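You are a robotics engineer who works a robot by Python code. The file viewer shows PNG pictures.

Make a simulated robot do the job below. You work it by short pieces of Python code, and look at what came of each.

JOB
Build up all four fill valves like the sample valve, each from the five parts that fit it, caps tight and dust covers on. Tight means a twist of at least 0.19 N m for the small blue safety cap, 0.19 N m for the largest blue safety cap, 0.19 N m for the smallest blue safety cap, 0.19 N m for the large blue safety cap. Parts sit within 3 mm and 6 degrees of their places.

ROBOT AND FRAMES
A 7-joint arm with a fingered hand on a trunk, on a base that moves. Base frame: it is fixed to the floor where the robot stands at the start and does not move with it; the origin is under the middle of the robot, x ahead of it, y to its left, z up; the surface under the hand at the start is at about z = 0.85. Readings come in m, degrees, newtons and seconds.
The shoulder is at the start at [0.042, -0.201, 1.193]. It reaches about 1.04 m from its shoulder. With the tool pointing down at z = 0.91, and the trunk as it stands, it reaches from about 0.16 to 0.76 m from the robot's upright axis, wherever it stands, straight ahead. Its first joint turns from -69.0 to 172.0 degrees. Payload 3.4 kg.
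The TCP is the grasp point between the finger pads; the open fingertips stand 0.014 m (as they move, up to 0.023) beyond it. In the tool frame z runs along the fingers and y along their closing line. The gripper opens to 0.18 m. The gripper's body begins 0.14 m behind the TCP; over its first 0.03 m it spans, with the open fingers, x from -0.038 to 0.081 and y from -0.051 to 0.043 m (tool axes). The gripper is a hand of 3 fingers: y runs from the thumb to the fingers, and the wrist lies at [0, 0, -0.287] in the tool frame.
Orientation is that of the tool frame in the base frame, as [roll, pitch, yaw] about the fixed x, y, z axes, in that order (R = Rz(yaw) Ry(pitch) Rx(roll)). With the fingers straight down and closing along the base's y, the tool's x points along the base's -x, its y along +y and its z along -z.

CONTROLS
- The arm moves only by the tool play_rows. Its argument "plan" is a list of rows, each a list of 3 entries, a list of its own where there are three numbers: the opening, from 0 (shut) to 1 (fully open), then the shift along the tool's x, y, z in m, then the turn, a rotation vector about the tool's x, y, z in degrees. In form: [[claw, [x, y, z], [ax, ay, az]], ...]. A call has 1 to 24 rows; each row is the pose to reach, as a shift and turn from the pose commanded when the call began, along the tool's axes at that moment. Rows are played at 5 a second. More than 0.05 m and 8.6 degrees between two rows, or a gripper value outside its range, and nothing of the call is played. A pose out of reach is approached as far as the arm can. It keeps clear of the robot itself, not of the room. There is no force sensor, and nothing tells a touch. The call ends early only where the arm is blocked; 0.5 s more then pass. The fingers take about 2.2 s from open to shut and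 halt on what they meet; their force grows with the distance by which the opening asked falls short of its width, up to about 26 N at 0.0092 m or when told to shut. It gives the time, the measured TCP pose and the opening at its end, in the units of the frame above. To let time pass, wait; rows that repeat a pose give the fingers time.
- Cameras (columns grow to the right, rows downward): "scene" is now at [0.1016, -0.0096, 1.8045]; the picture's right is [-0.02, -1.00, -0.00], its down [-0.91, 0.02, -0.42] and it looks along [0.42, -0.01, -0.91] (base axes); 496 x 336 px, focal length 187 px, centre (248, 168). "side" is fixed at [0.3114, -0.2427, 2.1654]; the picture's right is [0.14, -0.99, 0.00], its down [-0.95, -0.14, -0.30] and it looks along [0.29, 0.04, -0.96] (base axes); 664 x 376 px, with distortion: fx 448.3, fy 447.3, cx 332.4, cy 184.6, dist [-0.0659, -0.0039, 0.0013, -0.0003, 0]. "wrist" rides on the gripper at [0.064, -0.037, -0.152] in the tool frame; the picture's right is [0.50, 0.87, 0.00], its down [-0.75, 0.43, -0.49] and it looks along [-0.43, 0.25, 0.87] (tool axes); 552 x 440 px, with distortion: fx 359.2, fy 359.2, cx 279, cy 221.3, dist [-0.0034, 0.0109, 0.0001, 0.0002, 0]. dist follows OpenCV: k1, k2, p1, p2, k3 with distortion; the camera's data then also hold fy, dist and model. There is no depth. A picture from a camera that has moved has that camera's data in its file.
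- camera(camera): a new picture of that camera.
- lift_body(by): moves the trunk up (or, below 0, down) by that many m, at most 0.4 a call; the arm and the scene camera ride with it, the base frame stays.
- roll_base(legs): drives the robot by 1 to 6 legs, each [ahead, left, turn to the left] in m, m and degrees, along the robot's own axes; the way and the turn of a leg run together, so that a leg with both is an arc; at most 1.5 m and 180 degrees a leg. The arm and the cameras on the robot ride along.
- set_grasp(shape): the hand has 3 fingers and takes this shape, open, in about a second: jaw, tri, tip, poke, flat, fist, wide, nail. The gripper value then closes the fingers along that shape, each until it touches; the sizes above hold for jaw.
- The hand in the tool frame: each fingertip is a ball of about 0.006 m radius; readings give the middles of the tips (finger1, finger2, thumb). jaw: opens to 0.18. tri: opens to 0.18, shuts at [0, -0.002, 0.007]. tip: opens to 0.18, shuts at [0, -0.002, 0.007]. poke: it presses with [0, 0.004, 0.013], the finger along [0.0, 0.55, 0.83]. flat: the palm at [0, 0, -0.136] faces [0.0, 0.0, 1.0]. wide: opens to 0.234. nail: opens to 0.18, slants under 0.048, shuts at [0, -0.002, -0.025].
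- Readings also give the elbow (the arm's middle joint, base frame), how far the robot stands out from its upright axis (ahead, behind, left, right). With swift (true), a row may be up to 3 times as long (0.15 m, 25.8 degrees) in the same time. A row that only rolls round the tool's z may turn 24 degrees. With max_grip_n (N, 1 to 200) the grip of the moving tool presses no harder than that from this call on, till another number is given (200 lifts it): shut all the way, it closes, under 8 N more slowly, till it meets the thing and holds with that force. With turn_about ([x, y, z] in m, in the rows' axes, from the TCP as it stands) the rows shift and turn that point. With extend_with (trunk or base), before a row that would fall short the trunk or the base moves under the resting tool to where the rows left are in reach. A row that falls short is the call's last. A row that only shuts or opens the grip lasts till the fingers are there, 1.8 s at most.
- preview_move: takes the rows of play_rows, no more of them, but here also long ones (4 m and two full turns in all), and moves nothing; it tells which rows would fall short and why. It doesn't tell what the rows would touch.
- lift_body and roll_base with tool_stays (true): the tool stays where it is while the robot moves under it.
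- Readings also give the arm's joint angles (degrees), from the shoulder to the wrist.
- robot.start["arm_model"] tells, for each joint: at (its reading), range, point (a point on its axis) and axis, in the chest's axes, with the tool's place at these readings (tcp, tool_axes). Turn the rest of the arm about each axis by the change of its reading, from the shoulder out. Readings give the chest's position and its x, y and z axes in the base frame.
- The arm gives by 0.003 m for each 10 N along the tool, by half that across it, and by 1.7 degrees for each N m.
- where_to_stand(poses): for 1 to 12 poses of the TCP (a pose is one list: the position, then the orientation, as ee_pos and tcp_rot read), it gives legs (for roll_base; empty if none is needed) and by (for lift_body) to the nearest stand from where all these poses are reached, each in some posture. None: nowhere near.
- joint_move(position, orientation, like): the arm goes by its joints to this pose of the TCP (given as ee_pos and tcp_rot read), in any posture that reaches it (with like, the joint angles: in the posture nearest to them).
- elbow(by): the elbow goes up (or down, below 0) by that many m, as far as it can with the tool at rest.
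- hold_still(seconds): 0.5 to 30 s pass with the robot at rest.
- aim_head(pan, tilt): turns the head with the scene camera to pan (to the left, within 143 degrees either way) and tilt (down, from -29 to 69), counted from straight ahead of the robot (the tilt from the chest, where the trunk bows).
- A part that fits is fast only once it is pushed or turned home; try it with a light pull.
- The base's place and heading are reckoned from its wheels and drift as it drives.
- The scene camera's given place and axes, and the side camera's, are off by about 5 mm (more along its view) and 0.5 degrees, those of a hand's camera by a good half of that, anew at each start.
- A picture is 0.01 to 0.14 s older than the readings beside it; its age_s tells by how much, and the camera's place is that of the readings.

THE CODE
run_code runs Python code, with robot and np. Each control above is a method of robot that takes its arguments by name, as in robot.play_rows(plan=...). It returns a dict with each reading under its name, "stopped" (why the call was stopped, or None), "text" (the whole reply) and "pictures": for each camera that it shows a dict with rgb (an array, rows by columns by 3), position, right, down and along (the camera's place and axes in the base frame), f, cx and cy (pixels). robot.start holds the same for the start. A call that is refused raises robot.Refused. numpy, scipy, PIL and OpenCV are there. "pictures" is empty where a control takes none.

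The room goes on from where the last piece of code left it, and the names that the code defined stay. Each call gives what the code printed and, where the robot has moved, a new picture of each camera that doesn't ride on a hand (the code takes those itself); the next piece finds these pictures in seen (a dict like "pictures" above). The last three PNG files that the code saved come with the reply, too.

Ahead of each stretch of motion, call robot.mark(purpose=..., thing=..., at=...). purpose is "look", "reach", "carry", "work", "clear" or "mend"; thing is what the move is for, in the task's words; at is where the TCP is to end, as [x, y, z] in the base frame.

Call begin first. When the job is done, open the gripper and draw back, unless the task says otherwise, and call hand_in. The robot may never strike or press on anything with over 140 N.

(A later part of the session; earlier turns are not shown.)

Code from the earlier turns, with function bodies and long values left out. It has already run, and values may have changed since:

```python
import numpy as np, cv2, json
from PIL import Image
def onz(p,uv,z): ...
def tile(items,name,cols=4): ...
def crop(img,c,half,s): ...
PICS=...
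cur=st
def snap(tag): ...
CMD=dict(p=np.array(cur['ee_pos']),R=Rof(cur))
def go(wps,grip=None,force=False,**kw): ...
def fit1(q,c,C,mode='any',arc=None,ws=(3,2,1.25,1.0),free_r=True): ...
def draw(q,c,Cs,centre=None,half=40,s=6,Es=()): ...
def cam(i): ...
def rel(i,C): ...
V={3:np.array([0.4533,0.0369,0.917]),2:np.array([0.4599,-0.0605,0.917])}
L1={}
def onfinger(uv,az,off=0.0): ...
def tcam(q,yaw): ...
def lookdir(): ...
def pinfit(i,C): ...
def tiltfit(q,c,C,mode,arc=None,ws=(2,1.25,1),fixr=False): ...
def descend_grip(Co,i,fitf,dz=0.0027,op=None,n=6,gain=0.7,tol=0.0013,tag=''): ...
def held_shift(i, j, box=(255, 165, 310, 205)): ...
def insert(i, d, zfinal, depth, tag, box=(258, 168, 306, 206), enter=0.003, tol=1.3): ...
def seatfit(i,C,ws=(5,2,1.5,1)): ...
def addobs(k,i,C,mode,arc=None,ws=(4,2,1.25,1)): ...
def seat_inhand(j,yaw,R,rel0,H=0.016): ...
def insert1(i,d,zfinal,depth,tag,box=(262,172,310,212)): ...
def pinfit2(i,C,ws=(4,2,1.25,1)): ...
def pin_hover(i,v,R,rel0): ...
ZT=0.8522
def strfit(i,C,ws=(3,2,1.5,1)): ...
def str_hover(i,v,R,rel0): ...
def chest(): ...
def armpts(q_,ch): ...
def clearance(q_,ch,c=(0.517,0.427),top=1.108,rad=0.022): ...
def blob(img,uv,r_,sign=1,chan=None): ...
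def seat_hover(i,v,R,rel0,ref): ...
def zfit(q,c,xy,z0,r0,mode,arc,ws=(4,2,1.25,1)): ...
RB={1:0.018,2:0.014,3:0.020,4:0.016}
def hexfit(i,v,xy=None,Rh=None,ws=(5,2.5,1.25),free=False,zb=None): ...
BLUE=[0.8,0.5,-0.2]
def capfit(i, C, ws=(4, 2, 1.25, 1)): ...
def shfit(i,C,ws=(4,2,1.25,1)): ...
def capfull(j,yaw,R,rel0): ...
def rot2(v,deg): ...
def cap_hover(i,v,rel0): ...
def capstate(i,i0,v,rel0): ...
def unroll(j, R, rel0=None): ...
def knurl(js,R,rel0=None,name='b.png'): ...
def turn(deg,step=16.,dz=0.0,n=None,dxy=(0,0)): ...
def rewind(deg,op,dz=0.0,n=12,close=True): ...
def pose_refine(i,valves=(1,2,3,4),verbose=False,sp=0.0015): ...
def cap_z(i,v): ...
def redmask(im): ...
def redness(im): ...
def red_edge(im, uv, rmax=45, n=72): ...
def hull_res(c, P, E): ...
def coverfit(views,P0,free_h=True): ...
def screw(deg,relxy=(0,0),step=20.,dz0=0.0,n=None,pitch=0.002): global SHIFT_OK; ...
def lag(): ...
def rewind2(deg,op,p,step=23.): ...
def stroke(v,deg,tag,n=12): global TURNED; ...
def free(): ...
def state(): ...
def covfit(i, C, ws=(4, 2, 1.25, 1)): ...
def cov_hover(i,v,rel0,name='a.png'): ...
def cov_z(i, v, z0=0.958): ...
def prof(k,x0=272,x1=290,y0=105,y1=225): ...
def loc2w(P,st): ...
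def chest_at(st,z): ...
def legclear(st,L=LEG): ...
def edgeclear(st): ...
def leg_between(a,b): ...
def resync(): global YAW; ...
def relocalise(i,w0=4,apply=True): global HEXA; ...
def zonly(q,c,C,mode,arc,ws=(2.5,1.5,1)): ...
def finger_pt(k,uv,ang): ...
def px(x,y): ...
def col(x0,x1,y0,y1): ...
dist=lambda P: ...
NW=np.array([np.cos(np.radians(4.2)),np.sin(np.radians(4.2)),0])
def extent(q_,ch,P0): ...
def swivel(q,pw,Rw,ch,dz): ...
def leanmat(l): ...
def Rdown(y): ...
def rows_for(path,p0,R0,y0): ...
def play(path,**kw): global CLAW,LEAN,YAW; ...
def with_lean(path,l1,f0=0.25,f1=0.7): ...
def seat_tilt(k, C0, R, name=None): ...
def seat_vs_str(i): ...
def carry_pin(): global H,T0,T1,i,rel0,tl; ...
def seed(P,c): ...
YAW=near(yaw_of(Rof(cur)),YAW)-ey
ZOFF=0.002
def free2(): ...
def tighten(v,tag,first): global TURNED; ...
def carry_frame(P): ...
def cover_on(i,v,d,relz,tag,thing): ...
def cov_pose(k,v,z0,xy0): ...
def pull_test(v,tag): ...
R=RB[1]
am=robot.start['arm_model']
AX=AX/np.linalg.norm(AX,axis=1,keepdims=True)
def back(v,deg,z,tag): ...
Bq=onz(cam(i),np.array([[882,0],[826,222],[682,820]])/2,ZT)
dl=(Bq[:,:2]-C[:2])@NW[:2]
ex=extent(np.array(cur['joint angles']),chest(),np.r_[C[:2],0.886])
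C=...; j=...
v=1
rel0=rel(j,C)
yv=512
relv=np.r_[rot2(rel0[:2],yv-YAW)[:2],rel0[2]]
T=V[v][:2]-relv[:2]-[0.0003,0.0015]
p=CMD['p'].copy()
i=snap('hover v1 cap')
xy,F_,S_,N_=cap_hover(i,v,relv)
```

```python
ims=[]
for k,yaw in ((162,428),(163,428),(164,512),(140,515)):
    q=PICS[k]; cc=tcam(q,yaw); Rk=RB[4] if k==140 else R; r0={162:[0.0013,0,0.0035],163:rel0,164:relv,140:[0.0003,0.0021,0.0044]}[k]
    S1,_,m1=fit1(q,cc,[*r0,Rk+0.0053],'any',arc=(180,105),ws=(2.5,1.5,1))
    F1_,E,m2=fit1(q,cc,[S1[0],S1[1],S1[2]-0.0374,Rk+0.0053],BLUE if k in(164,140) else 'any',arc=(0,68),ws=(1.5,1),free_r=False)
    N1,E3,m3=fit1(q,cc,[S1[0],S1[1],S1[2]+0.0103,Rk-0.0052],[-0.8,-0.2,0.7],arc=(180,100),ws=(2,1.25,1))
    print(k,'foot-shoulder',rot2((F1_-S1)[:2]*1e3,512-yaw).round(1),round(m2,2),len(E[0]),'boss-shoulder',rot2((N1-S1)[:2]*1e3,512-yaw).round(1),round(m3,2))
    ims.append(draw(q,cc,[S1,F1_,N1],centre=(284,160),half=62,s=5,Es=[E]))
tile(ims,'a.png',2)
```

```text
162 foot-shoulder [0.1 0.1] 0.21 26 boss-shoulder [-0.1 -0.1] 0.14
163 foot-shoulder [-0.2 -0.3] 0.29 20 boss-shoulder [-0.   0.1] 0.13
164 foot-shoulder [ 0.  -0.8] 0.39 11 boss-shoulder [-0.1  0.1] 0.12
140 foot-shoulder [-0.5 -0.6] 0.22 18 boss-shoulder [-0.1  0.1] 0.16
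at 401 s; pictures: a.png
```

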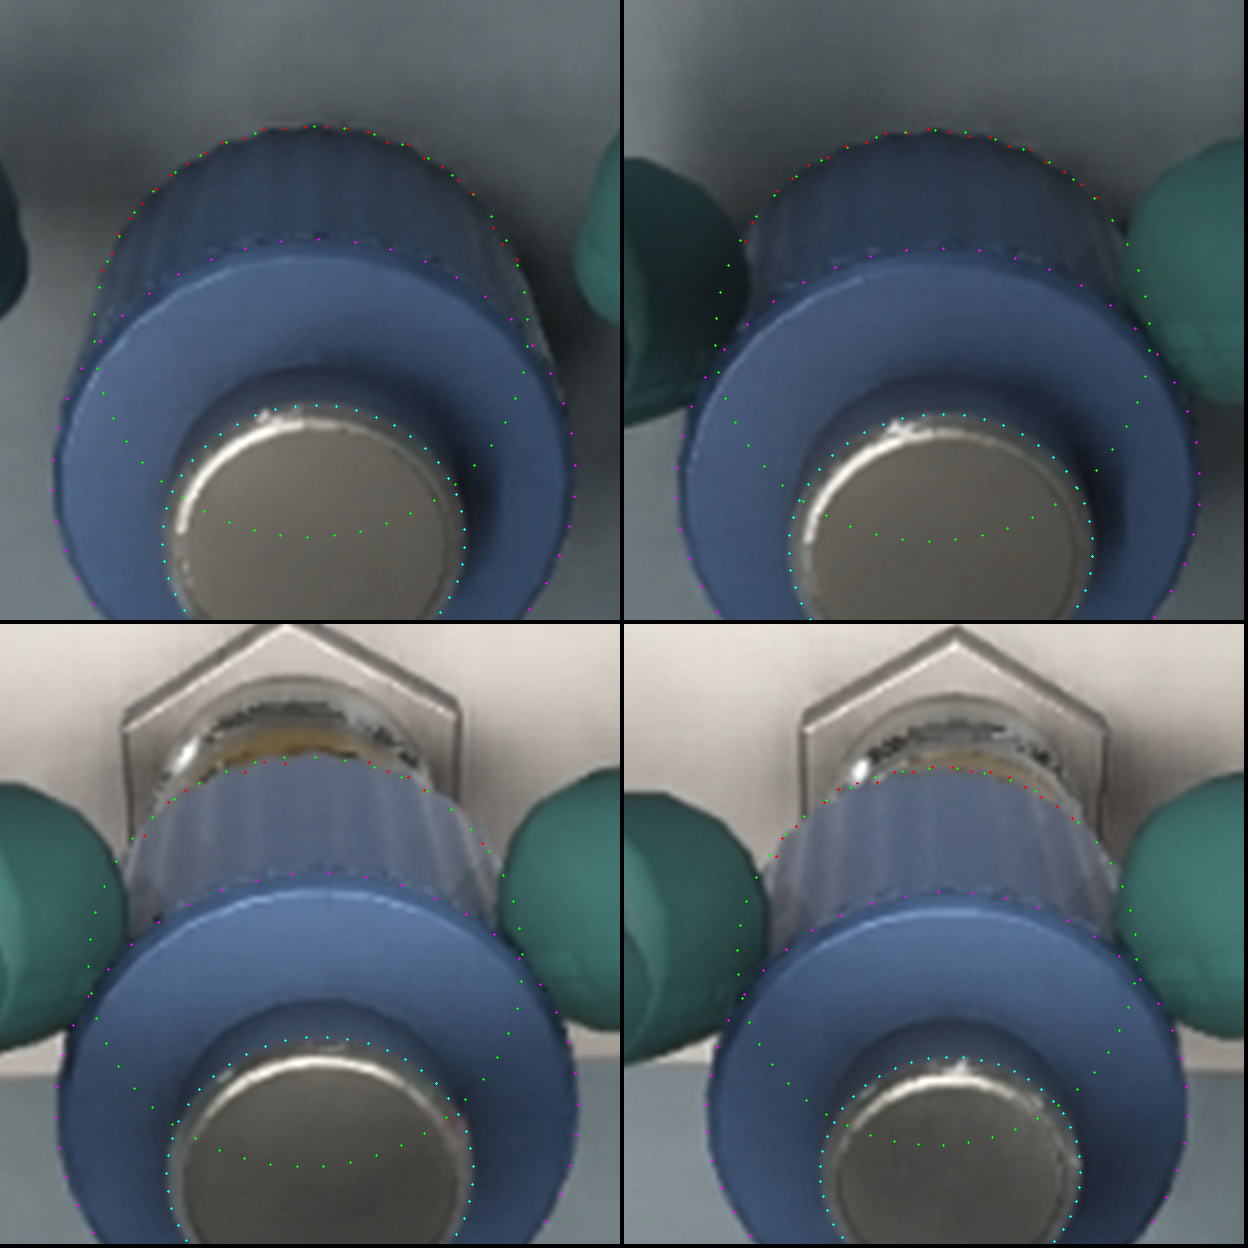

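```python
print(relocalise(i,w0=5)); print(V[1])
ih=i; p=CMD['p'][:2]+[-0.0006,-0.0012]
r=go([([p[0],p[1],0.971],None,None),([p[0],p[1],0.9432],None,None)],v=0.04,vend=0.012,blend=0.004)
i=snap('on v1 cap'); im=capstate(i,ih,v,relv); print(cap_z(i,v))
tile([crop(PICS[k]['pic']['rgb'],(281,175),75,4) for k in (ih,i)],'a.png',2)
```

```text
n10 72 0.43 [-2.5 -0.8]
n3 0 9 [0. 0.]
n5 0 9 [0. 0.]
n7 72 0.15 [-2.7 -1.6]
n8 72 0.22 [-2.5 -1.3]
n9 72 0.17 [-2.8 -1.2]
h 2 23 0.15 [-1.9 -1.5]
h 1 24 0.09 [-2.9 -1.2]
drift [-2.6  -1.33 -0.03] res [0.1 0.1 0.1 0.1 0.2 0.2 0.5 0.9 0.1 0.3 0. ]
[-2.5984 -1.335  -0.0333]
[ 0.4669 -0.1551  0.9168]
t=402.6 pos [0.4669, -0.1563, 0.9472] rot [179.9, -0.3, 151.7] open 0.0406 q [78.3, 45.6, -88.5, 138.2, -101.3, 91.5, -127.5] elbow [0.6446, -0.4641, 1.2337]  
   meas-cmd mm [-1.   1.5  4. ] deg [ 0.23  0.22 -0.3 ]
pic 165 on v1 cap
165 shoulder [ 0.9  1.2  3.9 23.4] 0.15 foot [ -0.1   1.6 -33.5  23.5] 0.18 boss [ 1.2  1.2 14.8 12.3] 0.35
  shift [-1.   -0.75] 0.87 hex [ 0.4678 -0.1551] 0.15 24 foot z 0.9137 tips [[0.0229, 0.0128, 0.0067], [-0.023, 0.0144, 0.0069], [0.0008, -0.0254, 0.0058]]
165 ['n10', 'n7', 'n9', 'h1'] d [-0.5 -0.  -1.5] sd z 0.56 cost 3.2 cam-ee z -0.6
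0.9500801596386149
at 403 s; pictures: scene, side, a.png
```

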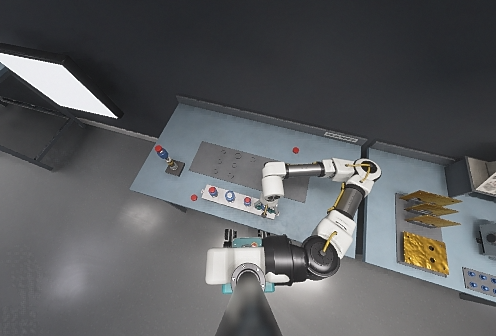

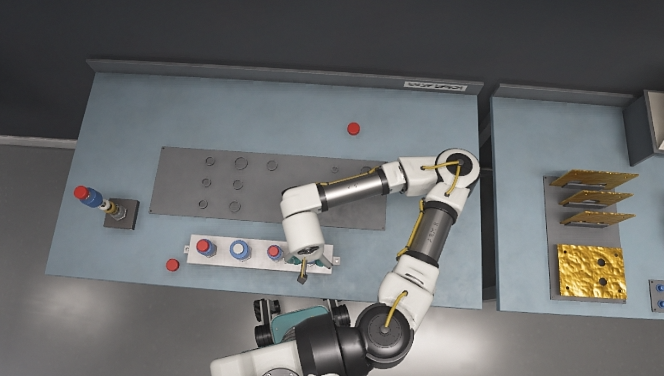

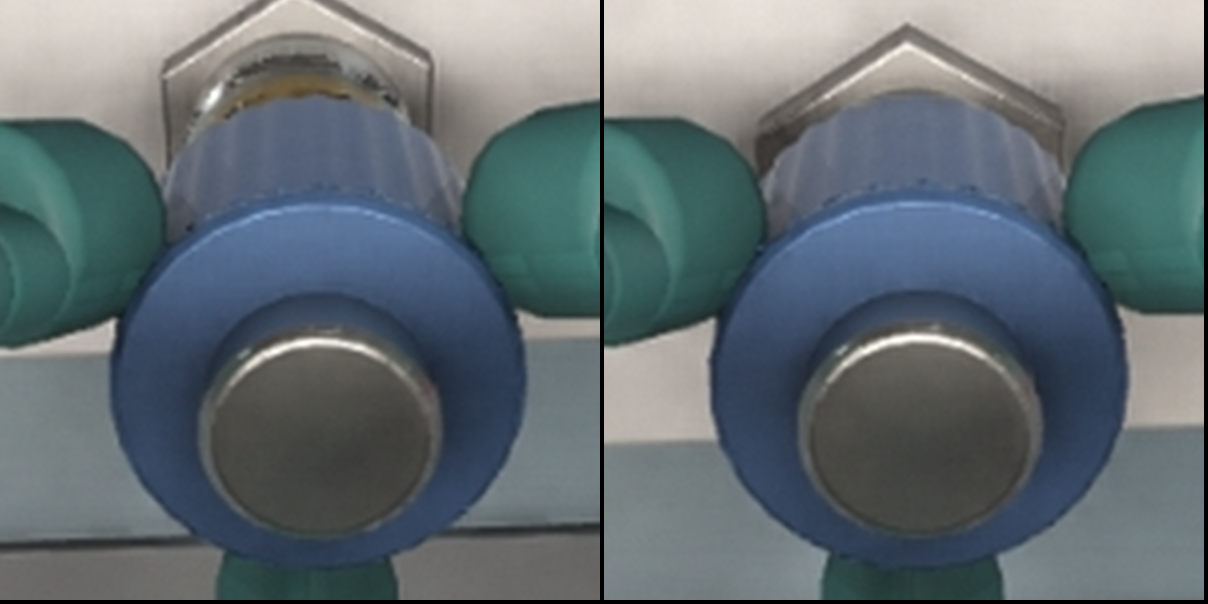

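```python
robot.mark(purpose='work',thing='large blue safety cap',at=[float(V[1][0]),float(V[1][1]),0.94])
rx=np.array([0.0008,0.0012]); TURNED=0; CAX=CMD['p'][:2]+rx; ZOFF=0.001
r=screw(126,rx,dz0=-0.0006); TURNED+=126; rx=rot2(rx,-126)[:2]
i1=snap('capC %d'%TURNED); print(cap_z(i1,1)); ks=[i1]
if free2():
    r=screw(162,rx); TURNED+=162; i2=snap('capC %d'%TURNED); z=cap_z(i2,1); print(z); ks.append(i2)
    if free2() and z<0.9502: ib,e=back(1,324,0.949,'capC'); ks.append(ib)
tile([crop(PICS[k]['pic']['rgb'],(281,175),75,3.4) for k in ks],'a.png',3)
```

```text
t=404.7 pos [0.4683, -0.1541, 0.9452] rot [-179.7, 0.2, 26.2] open 0.0419 q [68.6, 44.9, -78.8, 137.7, -103.9, 98.1, -4.0] elbow [0.6321, -0.4652, 1.1898]  
   meas-cmd mm [0.1 1.2 3.3] deg [0.18 0.31 0.2 ]
pic 166 capC 126
166 [] d [0. 0. 0.] sd z 1.5 cost 0.0 cam-ee z 0.7
0.9520770748707156
   finger lag [ 0.4 -0.9  1.8] lag 0.2
t=407.2 pos [0.4691, -0.156, 0.946] rot [179.8, -0.1, -136.0] open 0.0416 q [61.6, 44.3, -71.3, 138.1, -105.9, 103.4, 156.2] elbow [0.6203, -0.4649, 1.1589]  
   meas-cmd mm [-0.5  1.7  5. ] deg [ 0.07  0.21 -0.  ]
pic 167 capC 288
167 ['n1', 'n3', 'h1', 'h2'] d [-1.1  0.2 -1.5] sd z 0.57 cost 9.5 cam-ee z -1.3
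0.9494741590284594
   finger lag [-1.6 -2.4  1.8] lag -0.0
t=412.1 pos [0.4681, -0.1562, 0.945] rot [180.0, -0.3, -172.0] open 0.0583 q [85.1, 45.1, -95.7, 137.8, -99.9, 86.5, -162.9] elbow [0.6455, -0.4581, 1.2623]  
   meas-cmd mm [-0.6  0.4  1. ] deg [-0.04  0.3   0.  ]
pic 168 capC rewound
168 ['n1', 'n10', 'n3', 'n7', 'n8', 'n9', 'h1', 'h2'] d [-0.2  1.2 -0.4] sd z 0.39 cost 7.8 cam-ee z -0.4
0.9483 [ 0.4669 -0.1563  0.949   0.0234] 0.12 [-1.2081 -0.1407  4.    ]
at 412 s; pictures: scene, side, a.png
```

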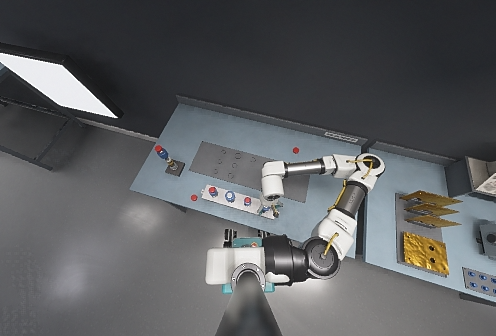

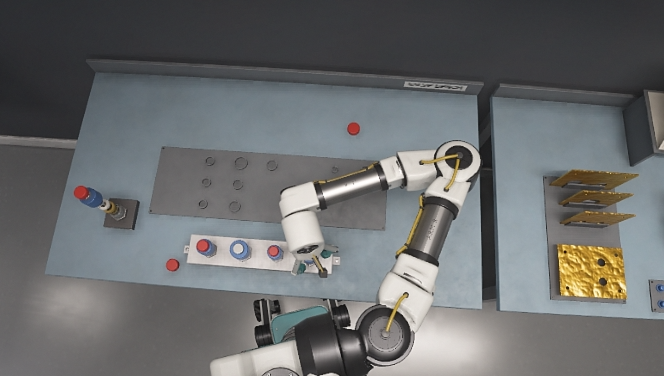

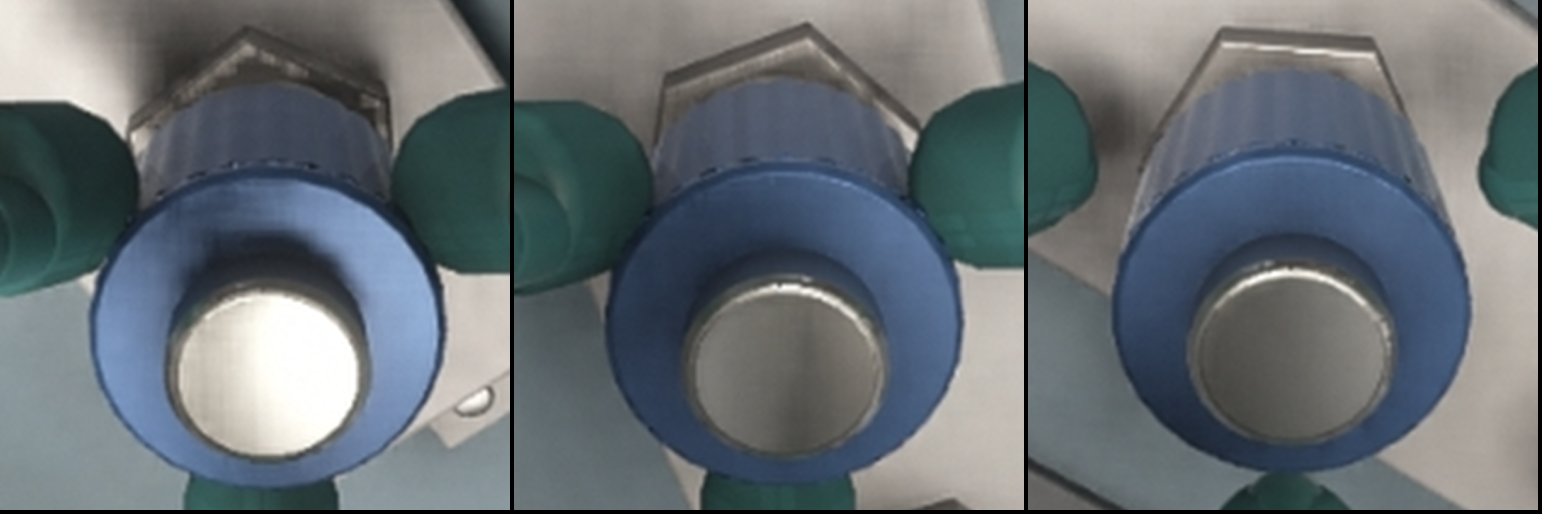

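```python
i1,z=stroke(1,326,'capC'); ks=[i1]
if free2() and z<0.9485:
    CAX=CAX+[-0.0005,0.0002]; ib,e=back(1,326,0.9472,'capC'); ks.append(ib)
    if np.linalg.norm(e[:2])<0.0022:
        i1,z=stroke(1,326,'capC'); ks.append(i1)
        if free2(): ib,e=back(1,250,0.9453,'capC'); ks.append(ib)
tile([crop(PICS[k]['pic']['rgb'],(281,175),75,3.4) for k in ks],'a.png',2)
```

```text
t=413.7 pos [0.4692, -0.1562, 0.9443] rot [180.0, -0.3, -172.0] open 0.0415 q [85.0, 45.1, -95.8, 137.8, -100.0, 86.5, -163.0] elbow [0.6455, -0.4581, 1.2623]  
   meas-cmd mm [0.5 0.4 0.3] deg [-0.04  0.3   0.  ]
t=417.9 pos [0.4695, -0.1548, 0.9428] rot [179.7, 0.2, -138.3] open 0.0415 q [60.6, 44.2, -70.7, 138.2, -106.7, 103.8, 158.5] elbow [0.6174, -0.4661, 1.1538]  
   meas-cmd mm [0.8 1.8 1.2] deg [ 0.36  0.05 -0.3 ]
pic 169 capC 614
169 ['n1', 'n3', 'n8', 'h1', 'h2'] d [-1.7 -0.  -0.9] sd z 0.49 cost 5.3 cam-ee z 0.8
TURNED 614 z 0.9469 lag -0.3 [[0.0235, 0.0136, 0.0061], [-0.0235, 0.0131, 0.0069], [-0.0007, -0.0257, 0.0075]]
   finger lag [ 0.1  0.9 -1.6] lag -0.3
t=422.8 pos [0.4688, -0.1553, 0.9438] rot [179.9, -0.2, -172.2] open 0.0588 q [84.8, 44.9, -95.9, 137.5, -100.3, 86.4, -162.8] elbow [0.6501, -0.4607, 1.2611]  
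   meas-cmd mm [0.6 1.1 1.6] deg [ 0.07  0.21 -0.2 ]
pic 170 capC rewound
170 ['n1', 'n10', 'n3', 'n7', 'n8', 'n9', 'h1', 'h2'] d [-0.8  0.8 -0.8] sd z 0.39 cost 8.8 cam-ee z 0.3
0.9462 [ 0.4675 -0.1558  0.9472  0.0234] 0.18 [-1.3149 -0.5233  3.4   ]
t=424.3 pos [0.4691, -0.1549, 0.9427] rot [179.9, -0.2, -172.2] open 0.0436 q [84.8, 45.0, -96.0, 137.6, -100.3, 86.4, -162.8] elbow [0.6501, -0.4607, 1.2611]  
   meas-cmd mm [0.9 1.5 0.5] deg [ 0.07  0.21 -0.2 ]
t=428.5 pos [0.4686, -0.1548, 0.9406] rot [179.8, 0.1, -138.2] open 0.0432 q [60.8, 44.2, -70.8, 138.1, -106.5, 103.7, 158.4] elbow [0.6145, -0.4652, 1.1548]  
   meas-cmd mm [0.4 1.6 0.8] deg [ 0.22  0.06 -0.2 ]
pic 171 capC 940
171 ['n1', 'n3', 'n8', 'h1', 'h2'] d [-0.4  1.  -1.8] sd z 0.48 cost 17.3 cam-ee z 0.5
TURNED 940 z 0.9437 lag -0.2 [[0.0243, 0.0144, 0.0071], [-0.0217, 0.0125, 0.0069], [-0.0002, -0.0256, 0.007]]
   finger lag [ 0.7  0.1 -0.4] lag -0.2
t=432.6 pos [0.4677, -0.1536, 0.9414] rot [-180.0, -0.2, 111.8] open 0.0604 q [80.1, 45.1, -91.5, 137.9, -101.9, 89.6, -87.1] elbow [0.6451, -0.4628, 1.2417]  
   meas-cmd mm [-0.5  2.8  1.1] deg [ 0.19  0.07 -0.2 ]
pic 172 capC rewound
172 ['n10', 'n9', 'h1', 'h2'] d [-1.3 -0.9 -0.7] sd z 0.41 cost 7.1 cam-ee z 0.7
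0.9448 [ 0.4681 -0.1546  0.9453  0.0234] 0.18 [ 0.3526 -0.9695  3.9   ]
at 433 s; pictures: scene, side, a.png
```

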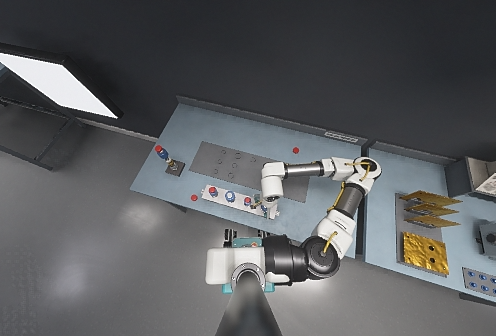

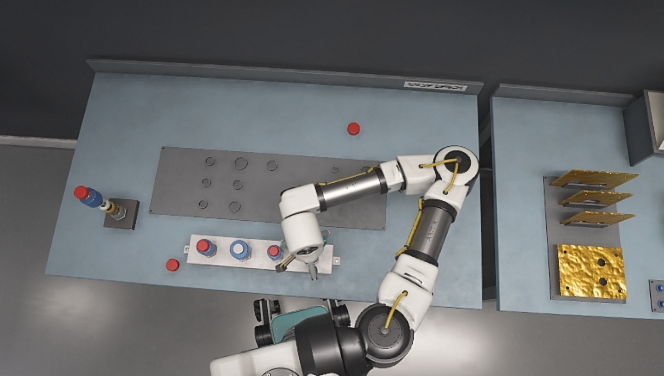

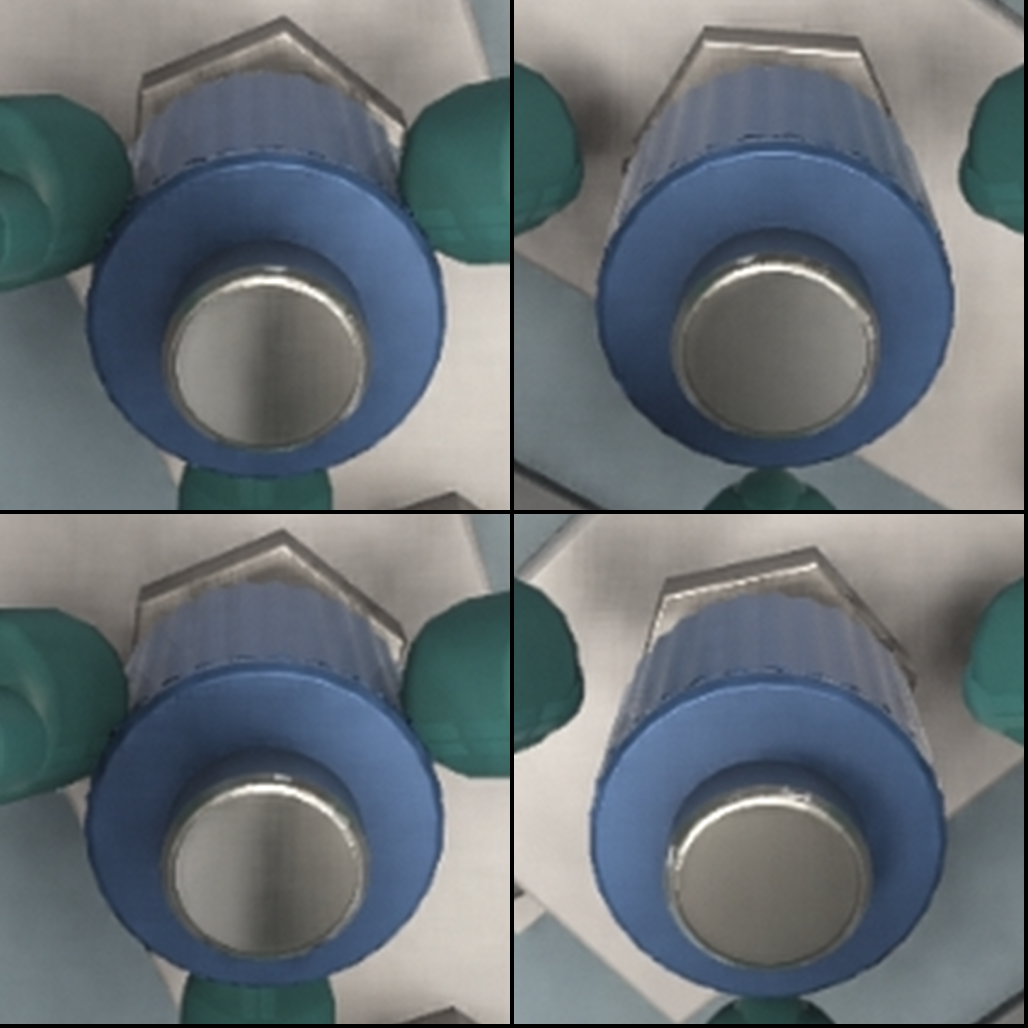

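```python
l,a=tighten(1,'capC',140)
```

```text
t=434.0 pos [0.4677, -0.1539, 0.941] rot [-180.0, -0.1, 111.7] open 0.0436 q [80.1, 45.1, -91.5, 137.9, -102.0, 89.6, -87.0] elbow [0.6426, -0.4576, 1.2385]  
   meas-cmd mm [-0.5  2.5  0.7] deg [ 0.09  0.04 -0.3 ]
pic 173 capC last grip
t=436.3 pos [0.4678, -0.1548, 0.9404] rot [-180.0, 0.2, -27.9] open 0.0435 q [70.0, 45.0, -80.9, 137.9, -104.2, 96.9, 50.6] elbow [0.6326, -0.4644, 1.1967]  
   meas-cmd mm [-0.4  1.6  1.3] deg [0.09 0.18 0.1 ]
pic 174 capC 1080
   TURNED 1080 lag 0.1 finger lag [-8.  -8.8 -0.9] off [ 0.1 -0.9  0.6]
t=437.4 pos [0.4689, -0.1569, 0.9413] rot [179.8, 0.0, -51.4] open 0.042 q [67.8, 45.0, -78.5, 137.8, -104.7, 98.7, 73.3] elbow [0.6294, -0.4647, 1.1832]  
   meas-cmd mm [ 0.7 -0.5  2.3] deg [-0.12  0.16  0.6 ]
pic 175 capC 1104
   TURNED 1104 lag 0.6 finger lag [-15.  -16.7  -0.9] off [ 1.2 -3.   1.6]
at 437 s; pictures: scene, side, a.png
```

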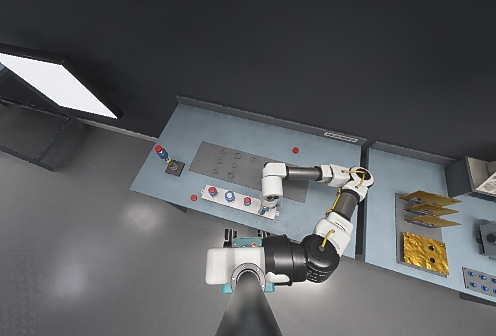

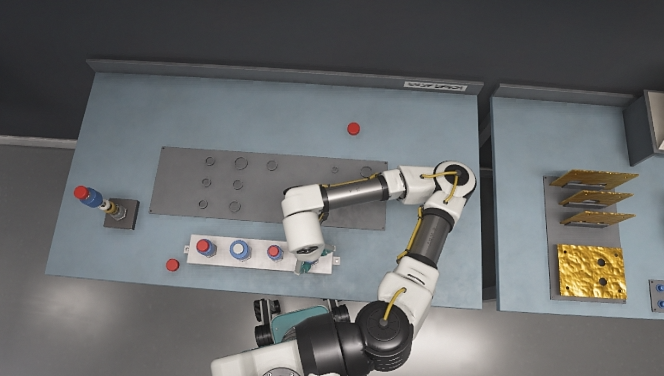

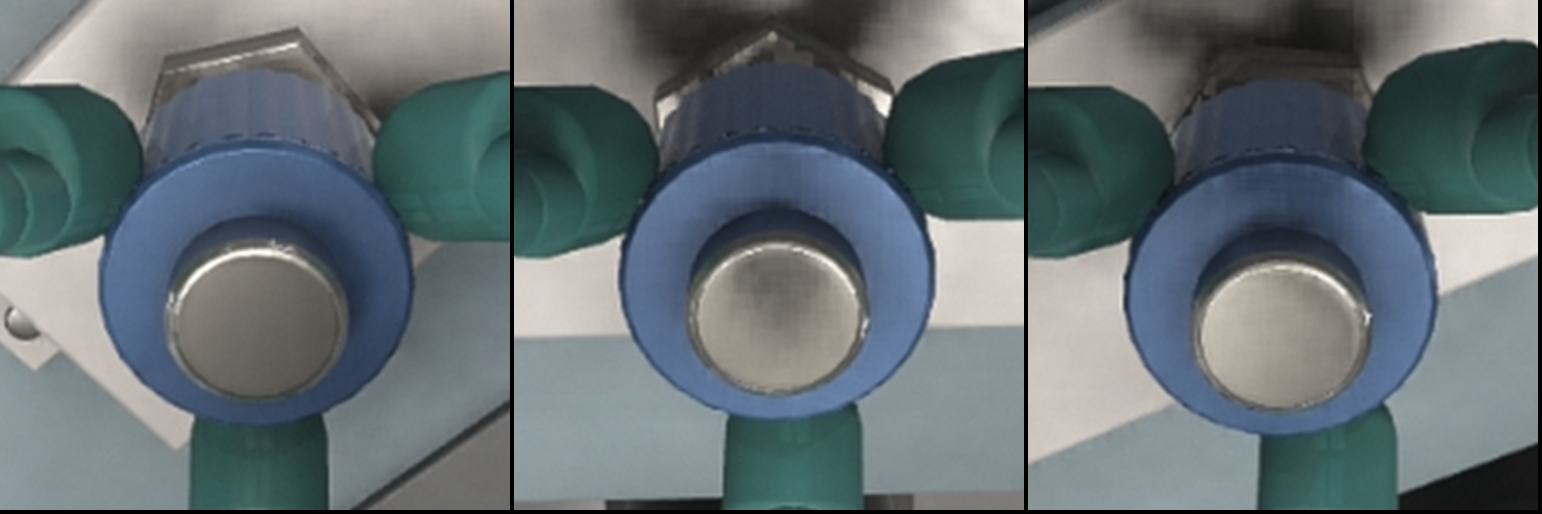

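```python
p=CMD['p'].copy()
robot.mark(purpose='clear',thing='large blue safety cap',at=[float(V[1][0]),float(V[1][1]),0.99])
q0=np.array(cur['joint angles']); l0=lag()
r=play(np.array([np.r_[p,YAW,0.059/0.18]])); sb=l0-lag(); dq=np.array(r['joint angles'])-q0; print('spring back',sb,dq)
i=snap('capC released'); print(cap_z(i,1))
if max(sb,dq[6])>=0.55:
    A=L1['redA']; R=RB[3]; print(A)
    robot.mark(purpose='reach',thing='largest red dust cover',at=[float(A[0]),float(A[1]),0.868])
    r=go([([p[0],p[1],0.995],YAW-4,None),([A[0]-0.025,A[1]+0.003,0.96],258,0.054),([A[0],A[1]-0.001,0.894],254,None)],blend=[0.026,0.04],zslow=0.012,vslow=0.03,vend=0.015)
    i=snap('hover redA'); C,m=covfit(i,[A[0],A[1],0.864,R-0.0002],ws=(10,5,2,1.25,1)); print(C,m,rel(i,C)*1e3)
    Image.fromarray(draw(PICS[i],cam(i),[C],half=80,s=5)).save('a.png')
```

```text
t=438.8 pos [0.4675, -0.154, 0.9405] rot [179.8, 0.2, -52.1] open 0.0592 q [67.7, 44.9, -78.4, 137.8, -104.7, 98.6, 74.2] elbow [0.6282, -0.464, 1.1847]  
   meas-cmd mm [-0.7  2.4  1.5] deg [ 0.03  0.28 -0.1 ]
spring back 0.7 [-0.1 -0.1  0.1  0.   0.  -0.1  0.9]
pic 176 capC released
176 ['h1', 'h3'] d [-0.  -0.  -0.3] sd z 0.51 cost 0.5 cam-ee z -0.9
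0.9447612358357649
[ 0.8929 -0.2246  0.864 ]
t=443.1 pos [0.8932, -0.2257, 0.8932] rot [179.8, -0.1, -106.2] open 0.0537 q [70.1, 45.8, -70.0, 64.7, -105.1, 88.3, 54.7] elbow [0.6338, -0.4705, 1.2036]  
   meas-cmd mm [ 0.3 -0.1 -0.8] deg [-0.04  0.22 -0.2 ]
pic 177 hover redA
[ 0.8961 -0.2269  0.864   0.0198] 0.14432880668969345 [  2.9488  -1.2151 -29.2   ]
at 443 s; pictures: scene, side, a.png
```

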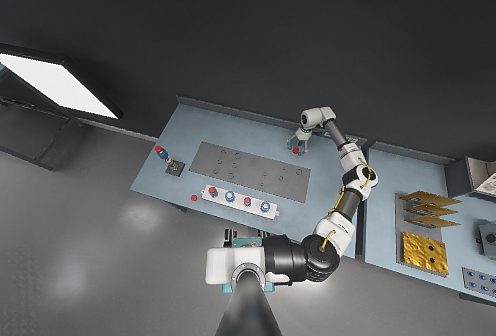

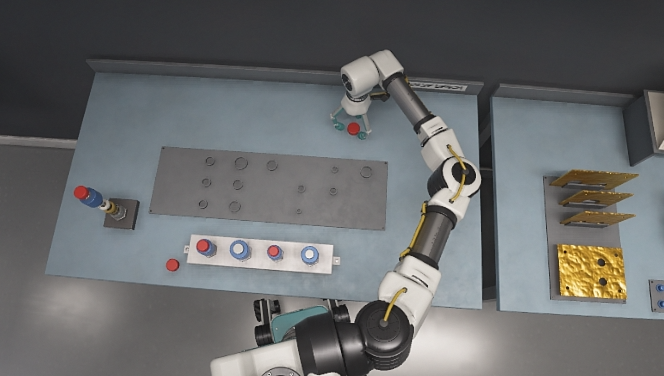

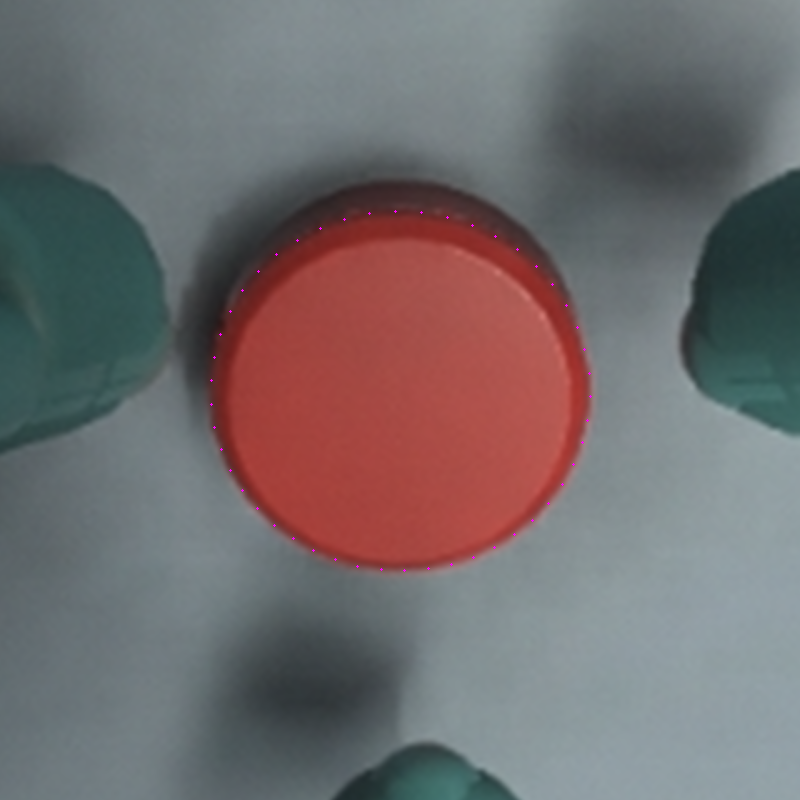

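```python
j,C,ok=descend_grip(C,i,covfit,dz=0.0043,op=0.051,n=10,gain=0.9,tol=0.0026,tag='redA')
def carry_cover(v,yv,thing,tag,bias,via=None):
    global i,relv
    rel0=rel(j,C); relv=np.r_[rot2(rel0[:2],yv-YAW)[:2],rel0[2]]; T=V[v][:2]-relv[:2]-np.array(bias); p=CMD['p'].copy(); d=(p[:2]-T)/np.linalg.norm(p[:2]-T)
    robot.mark(purpose='carry',thing=thing,at=[float(V[v][0]),float(V[v][1]),0.96])
    wps=[([p[0],p[1],0.96],None,None)] if via is None else via
    go(wps+[([T[0]+0.016*d[0],T[1]+0.016*d[1],1.008],yv,None),([T[0],T[1],0.9785],yv,None)],blend=[0.035]*len(wps)+[0.02],zslow=0.01,vslow=0.03,vend=0.015)
    i=snap('hover '+tag); print(held_shift(j,i,(250,160,312,220)),cur['fingertips'])
    xy,T_,F_,S_=cov_hover(i,v,relv,'b.png'); print((xy-T_[:2])*1e3,(S_[:2]-T_[:2])*1e3); return xy,T_,F_,S_
V[3][:2]=[0.4545,0.041]
if ok: xy,T_,F_,S_=carry_cover(3,250,'largest red dust cover','v3 cover',(0.0,0.0022))
```

```text
t=444.2 pos [0.8953, -0.2273, 0.8699] rot [179.8, -0.1, -106.1] open 0.0501 q [68.5, 45.0, -70.3, 62.7, -105.6, 86.0, 53.6] elbow [0.6355, -0.4657, 1.195]  
   meas-cmd mm [-0.2 -0.6  1.5] deg [-0.04  0.22 -0.1 ]
pic 178 at redA
[ 0.8955 -0.2269  0.864   0.0197] 0.11 [ 0.1788  0.4478 -5.9   ]
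t=445.5 pos [0.8952, -0.2275, 0.8698] rot [179.8, -0.1, -106.2] open 0.0355 q [68.5, 45.1, -70.3, 62.8, -105.6, 86.0, 53.6] elbow [0.6355, -0.4657, 1.195]  
   meas-cmd mm [-0.3 -0.8  1.4] deg [-0.04  0.22 -0.2 ]
[[0.0205, 0.0118, 0.0073], [-0.0198, 0.0121, 0.0072], [-0.0002, -0.024, 0.007]]
pic 179 grip redA
[ 0.8945 -0.2276  0.864   0.0198] 0.19 [-0.6807 -0.1467 -5.8   ]
t=450.1 pos [0.4578, 0.0377, 0.9796] rot [179.7, 0.2, -110.5] open 0.0354 q [79.2, 14.0, -82.9, 112.2, -99.1, 97.9, 138.9] elbow [0.6538, -0.2558, 1.2224]  
   meas-cmd mm [ 2.6 -1.2  1.1] deg [ 0.29  0.21 -0.5 ]
pic 180 hover v3 cover
(array([-0.25,  0.25]), 0.73) [[0.0205, 0.0118, 0.0073], [-0.0198, 0.0121, 0.0072], [-0.0002, -0.024, 0.007]]
cover top [-0.7  0.  -5.8 19.7] 0.13 foot [ -0.4  -0.4 -17.6  19.7] 0.16
cover [0.457  0.0377 0.9738 0.0197] cap foot [0.4539 0.04   0.9071 0.0255] 9 5 hex [0.4553 0.0389] 0.15 24 V [0.4545 0.041 ]
[-1.7099  1.1209] [-3.1243  2.2185]
at 450 s; pictures: scene, side, a.png, b.png
```

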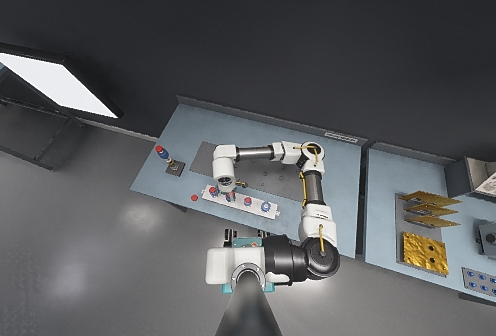

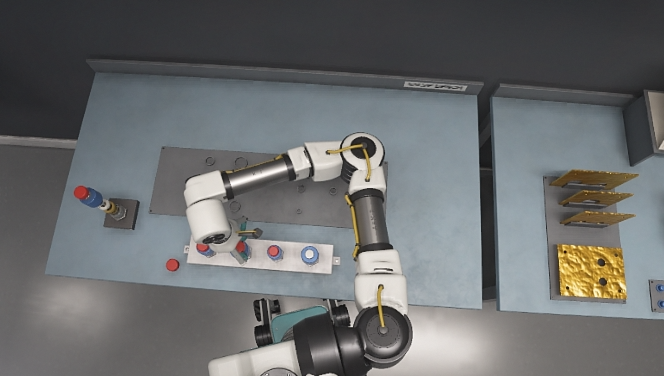

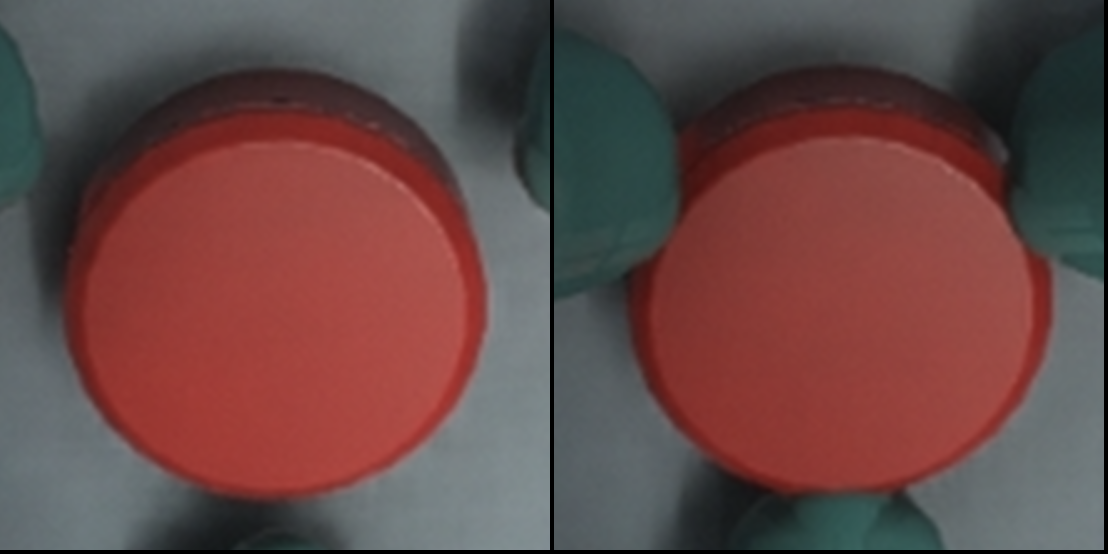

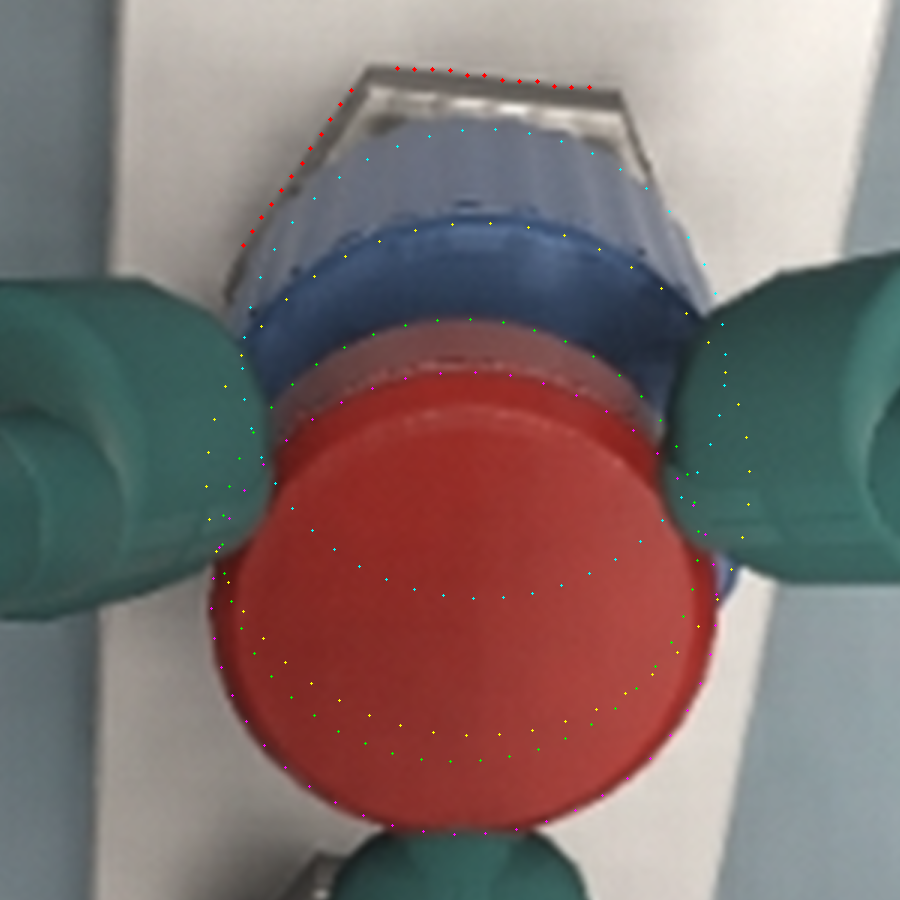

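```python
def cover_down(v,d,tag):
    ih=i; p=CMD['p'][:2]+d; zb=(np.array(cur['ee_pos'])[2]-CMD['p'][2])*0.5+0.0005; zs=0.9587-relv[2]-zb
    r=go([([p[0],p[1],CMD['p'][2]-0.003],None,None),([p[0],p[1],zs+0.002],None,None)],v=0.02,vend=0.012,blend=0.001)
    k=snap('on '+tag); s,cf=held_shift(ih,k,(250,160,312,220)); print(s,cf,r['fingertips']); z=cov_z(k,v,0.962)
    zt=PICS[k]['p'][2]+relv[2]; im=cov_pose(k,v,zt,V[v][:2]); print('edge by TCP',round(zt,4))
    tile([crop(PICS[a]['pic']['rgb'],(281,165),75,4) for a in (ih,k)],'a.png',2); return k,zt,s
V[3][:2]=xy
i,zt,s=cover_down(3,np.array([-0.0016,0.0011]),'v3 cover')
```

```text
t=451.4 pos [0.4555, 0.0407, 0.9659] rot [179.8, 0.2, -110.5] open 0.0359 q [78.1, 13.7, -84.0, 111.8, -100.6, 97.1, 138.9] elbow [0.6504, -0.2546, 1.2186]  
   meas-cmd mm [1.9 0.7 0.4] deg [ 0.26  0.12 -0.5 ]
pic 181 on v3 cover
[-0.25 -0.25] 0.96 [[0.0205, 0.0118, 0.0073], [-0.0198, 0.0121, 0.0072], [-0.0002, -0.024, 0.007]]
  cover edge z 0.9612 side 0.4 mm, foot z 0.9494, TCP 0.9659
181 top [0.4549 0.0404 0.9601 0.0199] 0.16 flat [0.4549 0.0405 0.9621 0.0178] [ 0.9 -1. ] 0.16 foot-top along look, side [ 0.16 -0.09] 0.07 hex [0.4554 0.0399]
edge by TCP 0.9601
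at 451 s; pictures: scene, side, a.png
```

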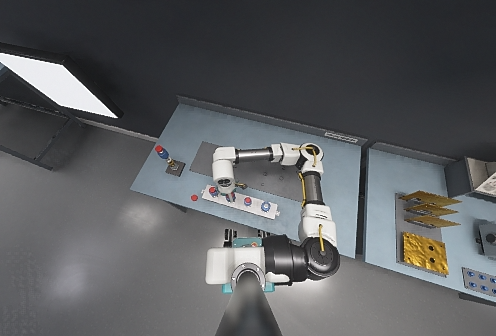

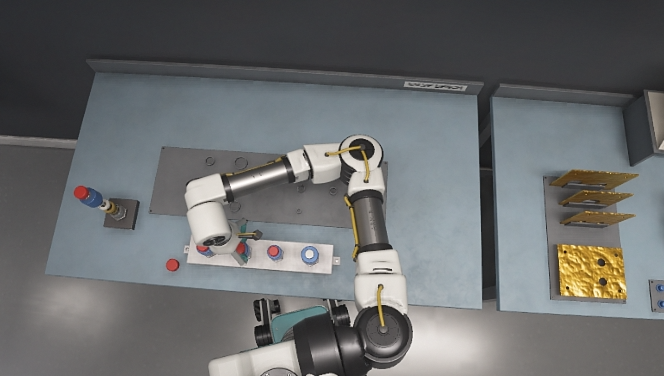

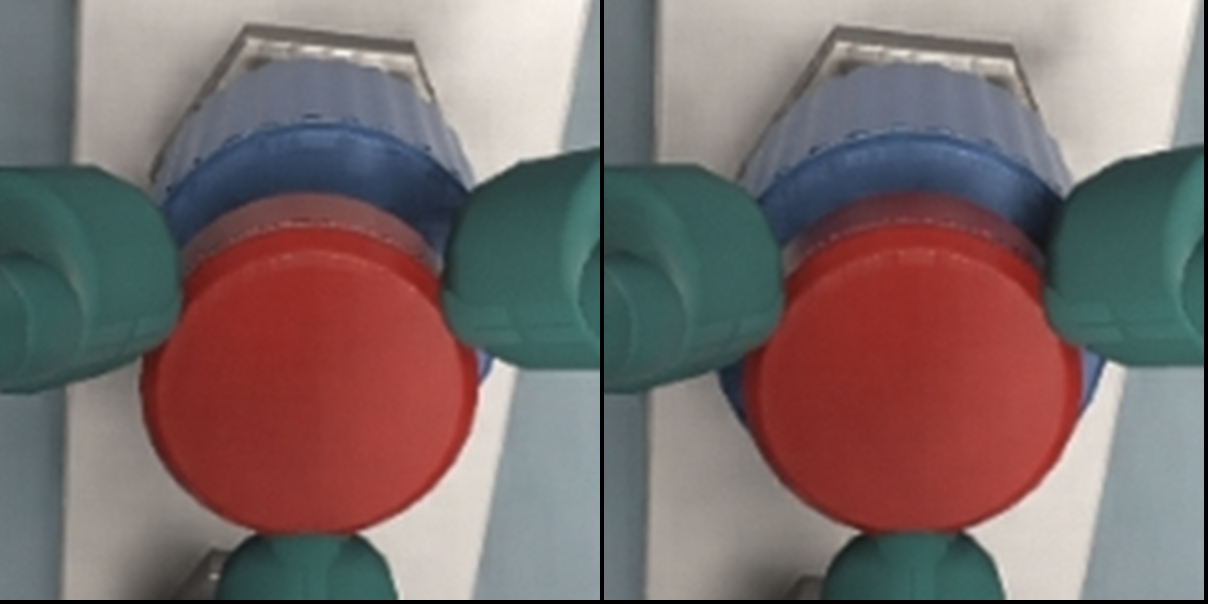

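```python
def press(v,thing,tag,zc,d=(0,0)):
    robot.mark(purpose='work',thing=thing,at=[float(V[v][0]),float(V[v][1]),0.961]); ia=len(PICS)-1
    r=go([([CMD['p'][0]+d[0],CMD['p'][1]+d[1],zc],None,None)],grip=18,v=0.016,vend=0.01)
    k=snap('press '+tag); print(held_shift(ia,k,(250,160,312,220)),r['fingertips']); z=cov_z(k,v)
    Image.fromarray(crop(PICS[k]['pic']['rgb'],(281,165),75,4)).save('b.png'); return z,np.array(cur['ee_pos'])[2]-CMD['p'][2]
z,give=press(3,'largest red dust cover','v3 cover',0.9525,(0.0002,-0.0003))
if z<0.9598 and give>0.006: print(pull_test(3,'v3 cover'))
```

```text
t=452.7 pos [0.4557, 0.0398, 0.9597] rot [179.7, 0.2, -110.4] open 0.0368 q [77.5, 13.8, -84.5, 111.5, -101.3, 96.6, 138.5] elbow [0.6516, -0.2521, 1.2127]  
   meas-cmd mm [1.9 0.1 7.2] deg [ 0.29  0.21 -0.4 ]
pic 182 press v3 cover
(array([0.25, 4.5 ]), 0.92) [[0.0197, 0.0133, 0.0069], [-0.0185, 0.0114, 0.0075], [0.0007, -0.0216, 0.0054]]
  cover edge z 0.9585 side 0.1 mm, foot z 0.9457, TCP 0.9597
t=453.4 pos [0.455, 0.0397, 0.9608] rot [179.8, 0.1, -110.4] open 0.0361 q [77.7, 13.7, -84.4, 111.5, -101.1, 96.8, 138.6] elbow [0.6492, -0.2543, 1.2135]  
   meas-cmd mm [1.2 0.  2.1] deg [ 0.16  0.15 -0.4 ]
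pic 183 eased v3 cover
  cover edge z 0.9587 side 0.2 mm, foot z 0.9456, TCP 0.9608
t=454.6 pos [0.4543, 0.0418, 0.9642] rot [179.8, 0.1, -110.5] open 0.0371 q [77.9, 13.6, -84.1, 111.6, -100.8, 97.0, 138.9] elbow [0.6514, -0.2526, 1.2152]  
   meas-cmd mm [0.5 2.1 0.3] deg [ 0.16  0.15 -0.5 ]
pic 184 pull v3 cover
[[0.0221, 0.012, 0.0073], [-0.02, 0.0117, 0.0075], [-0.0003, -0.0241, 0.007]]
  cover edge z 0.9589 side 0.2 mm, foot z 0.9458, TCP 0.9642
(np.float64(0.9587305721912011), np.float64(0.9589195357537004))
at 455 s; pictures: scene, side, b.png, a.png
```

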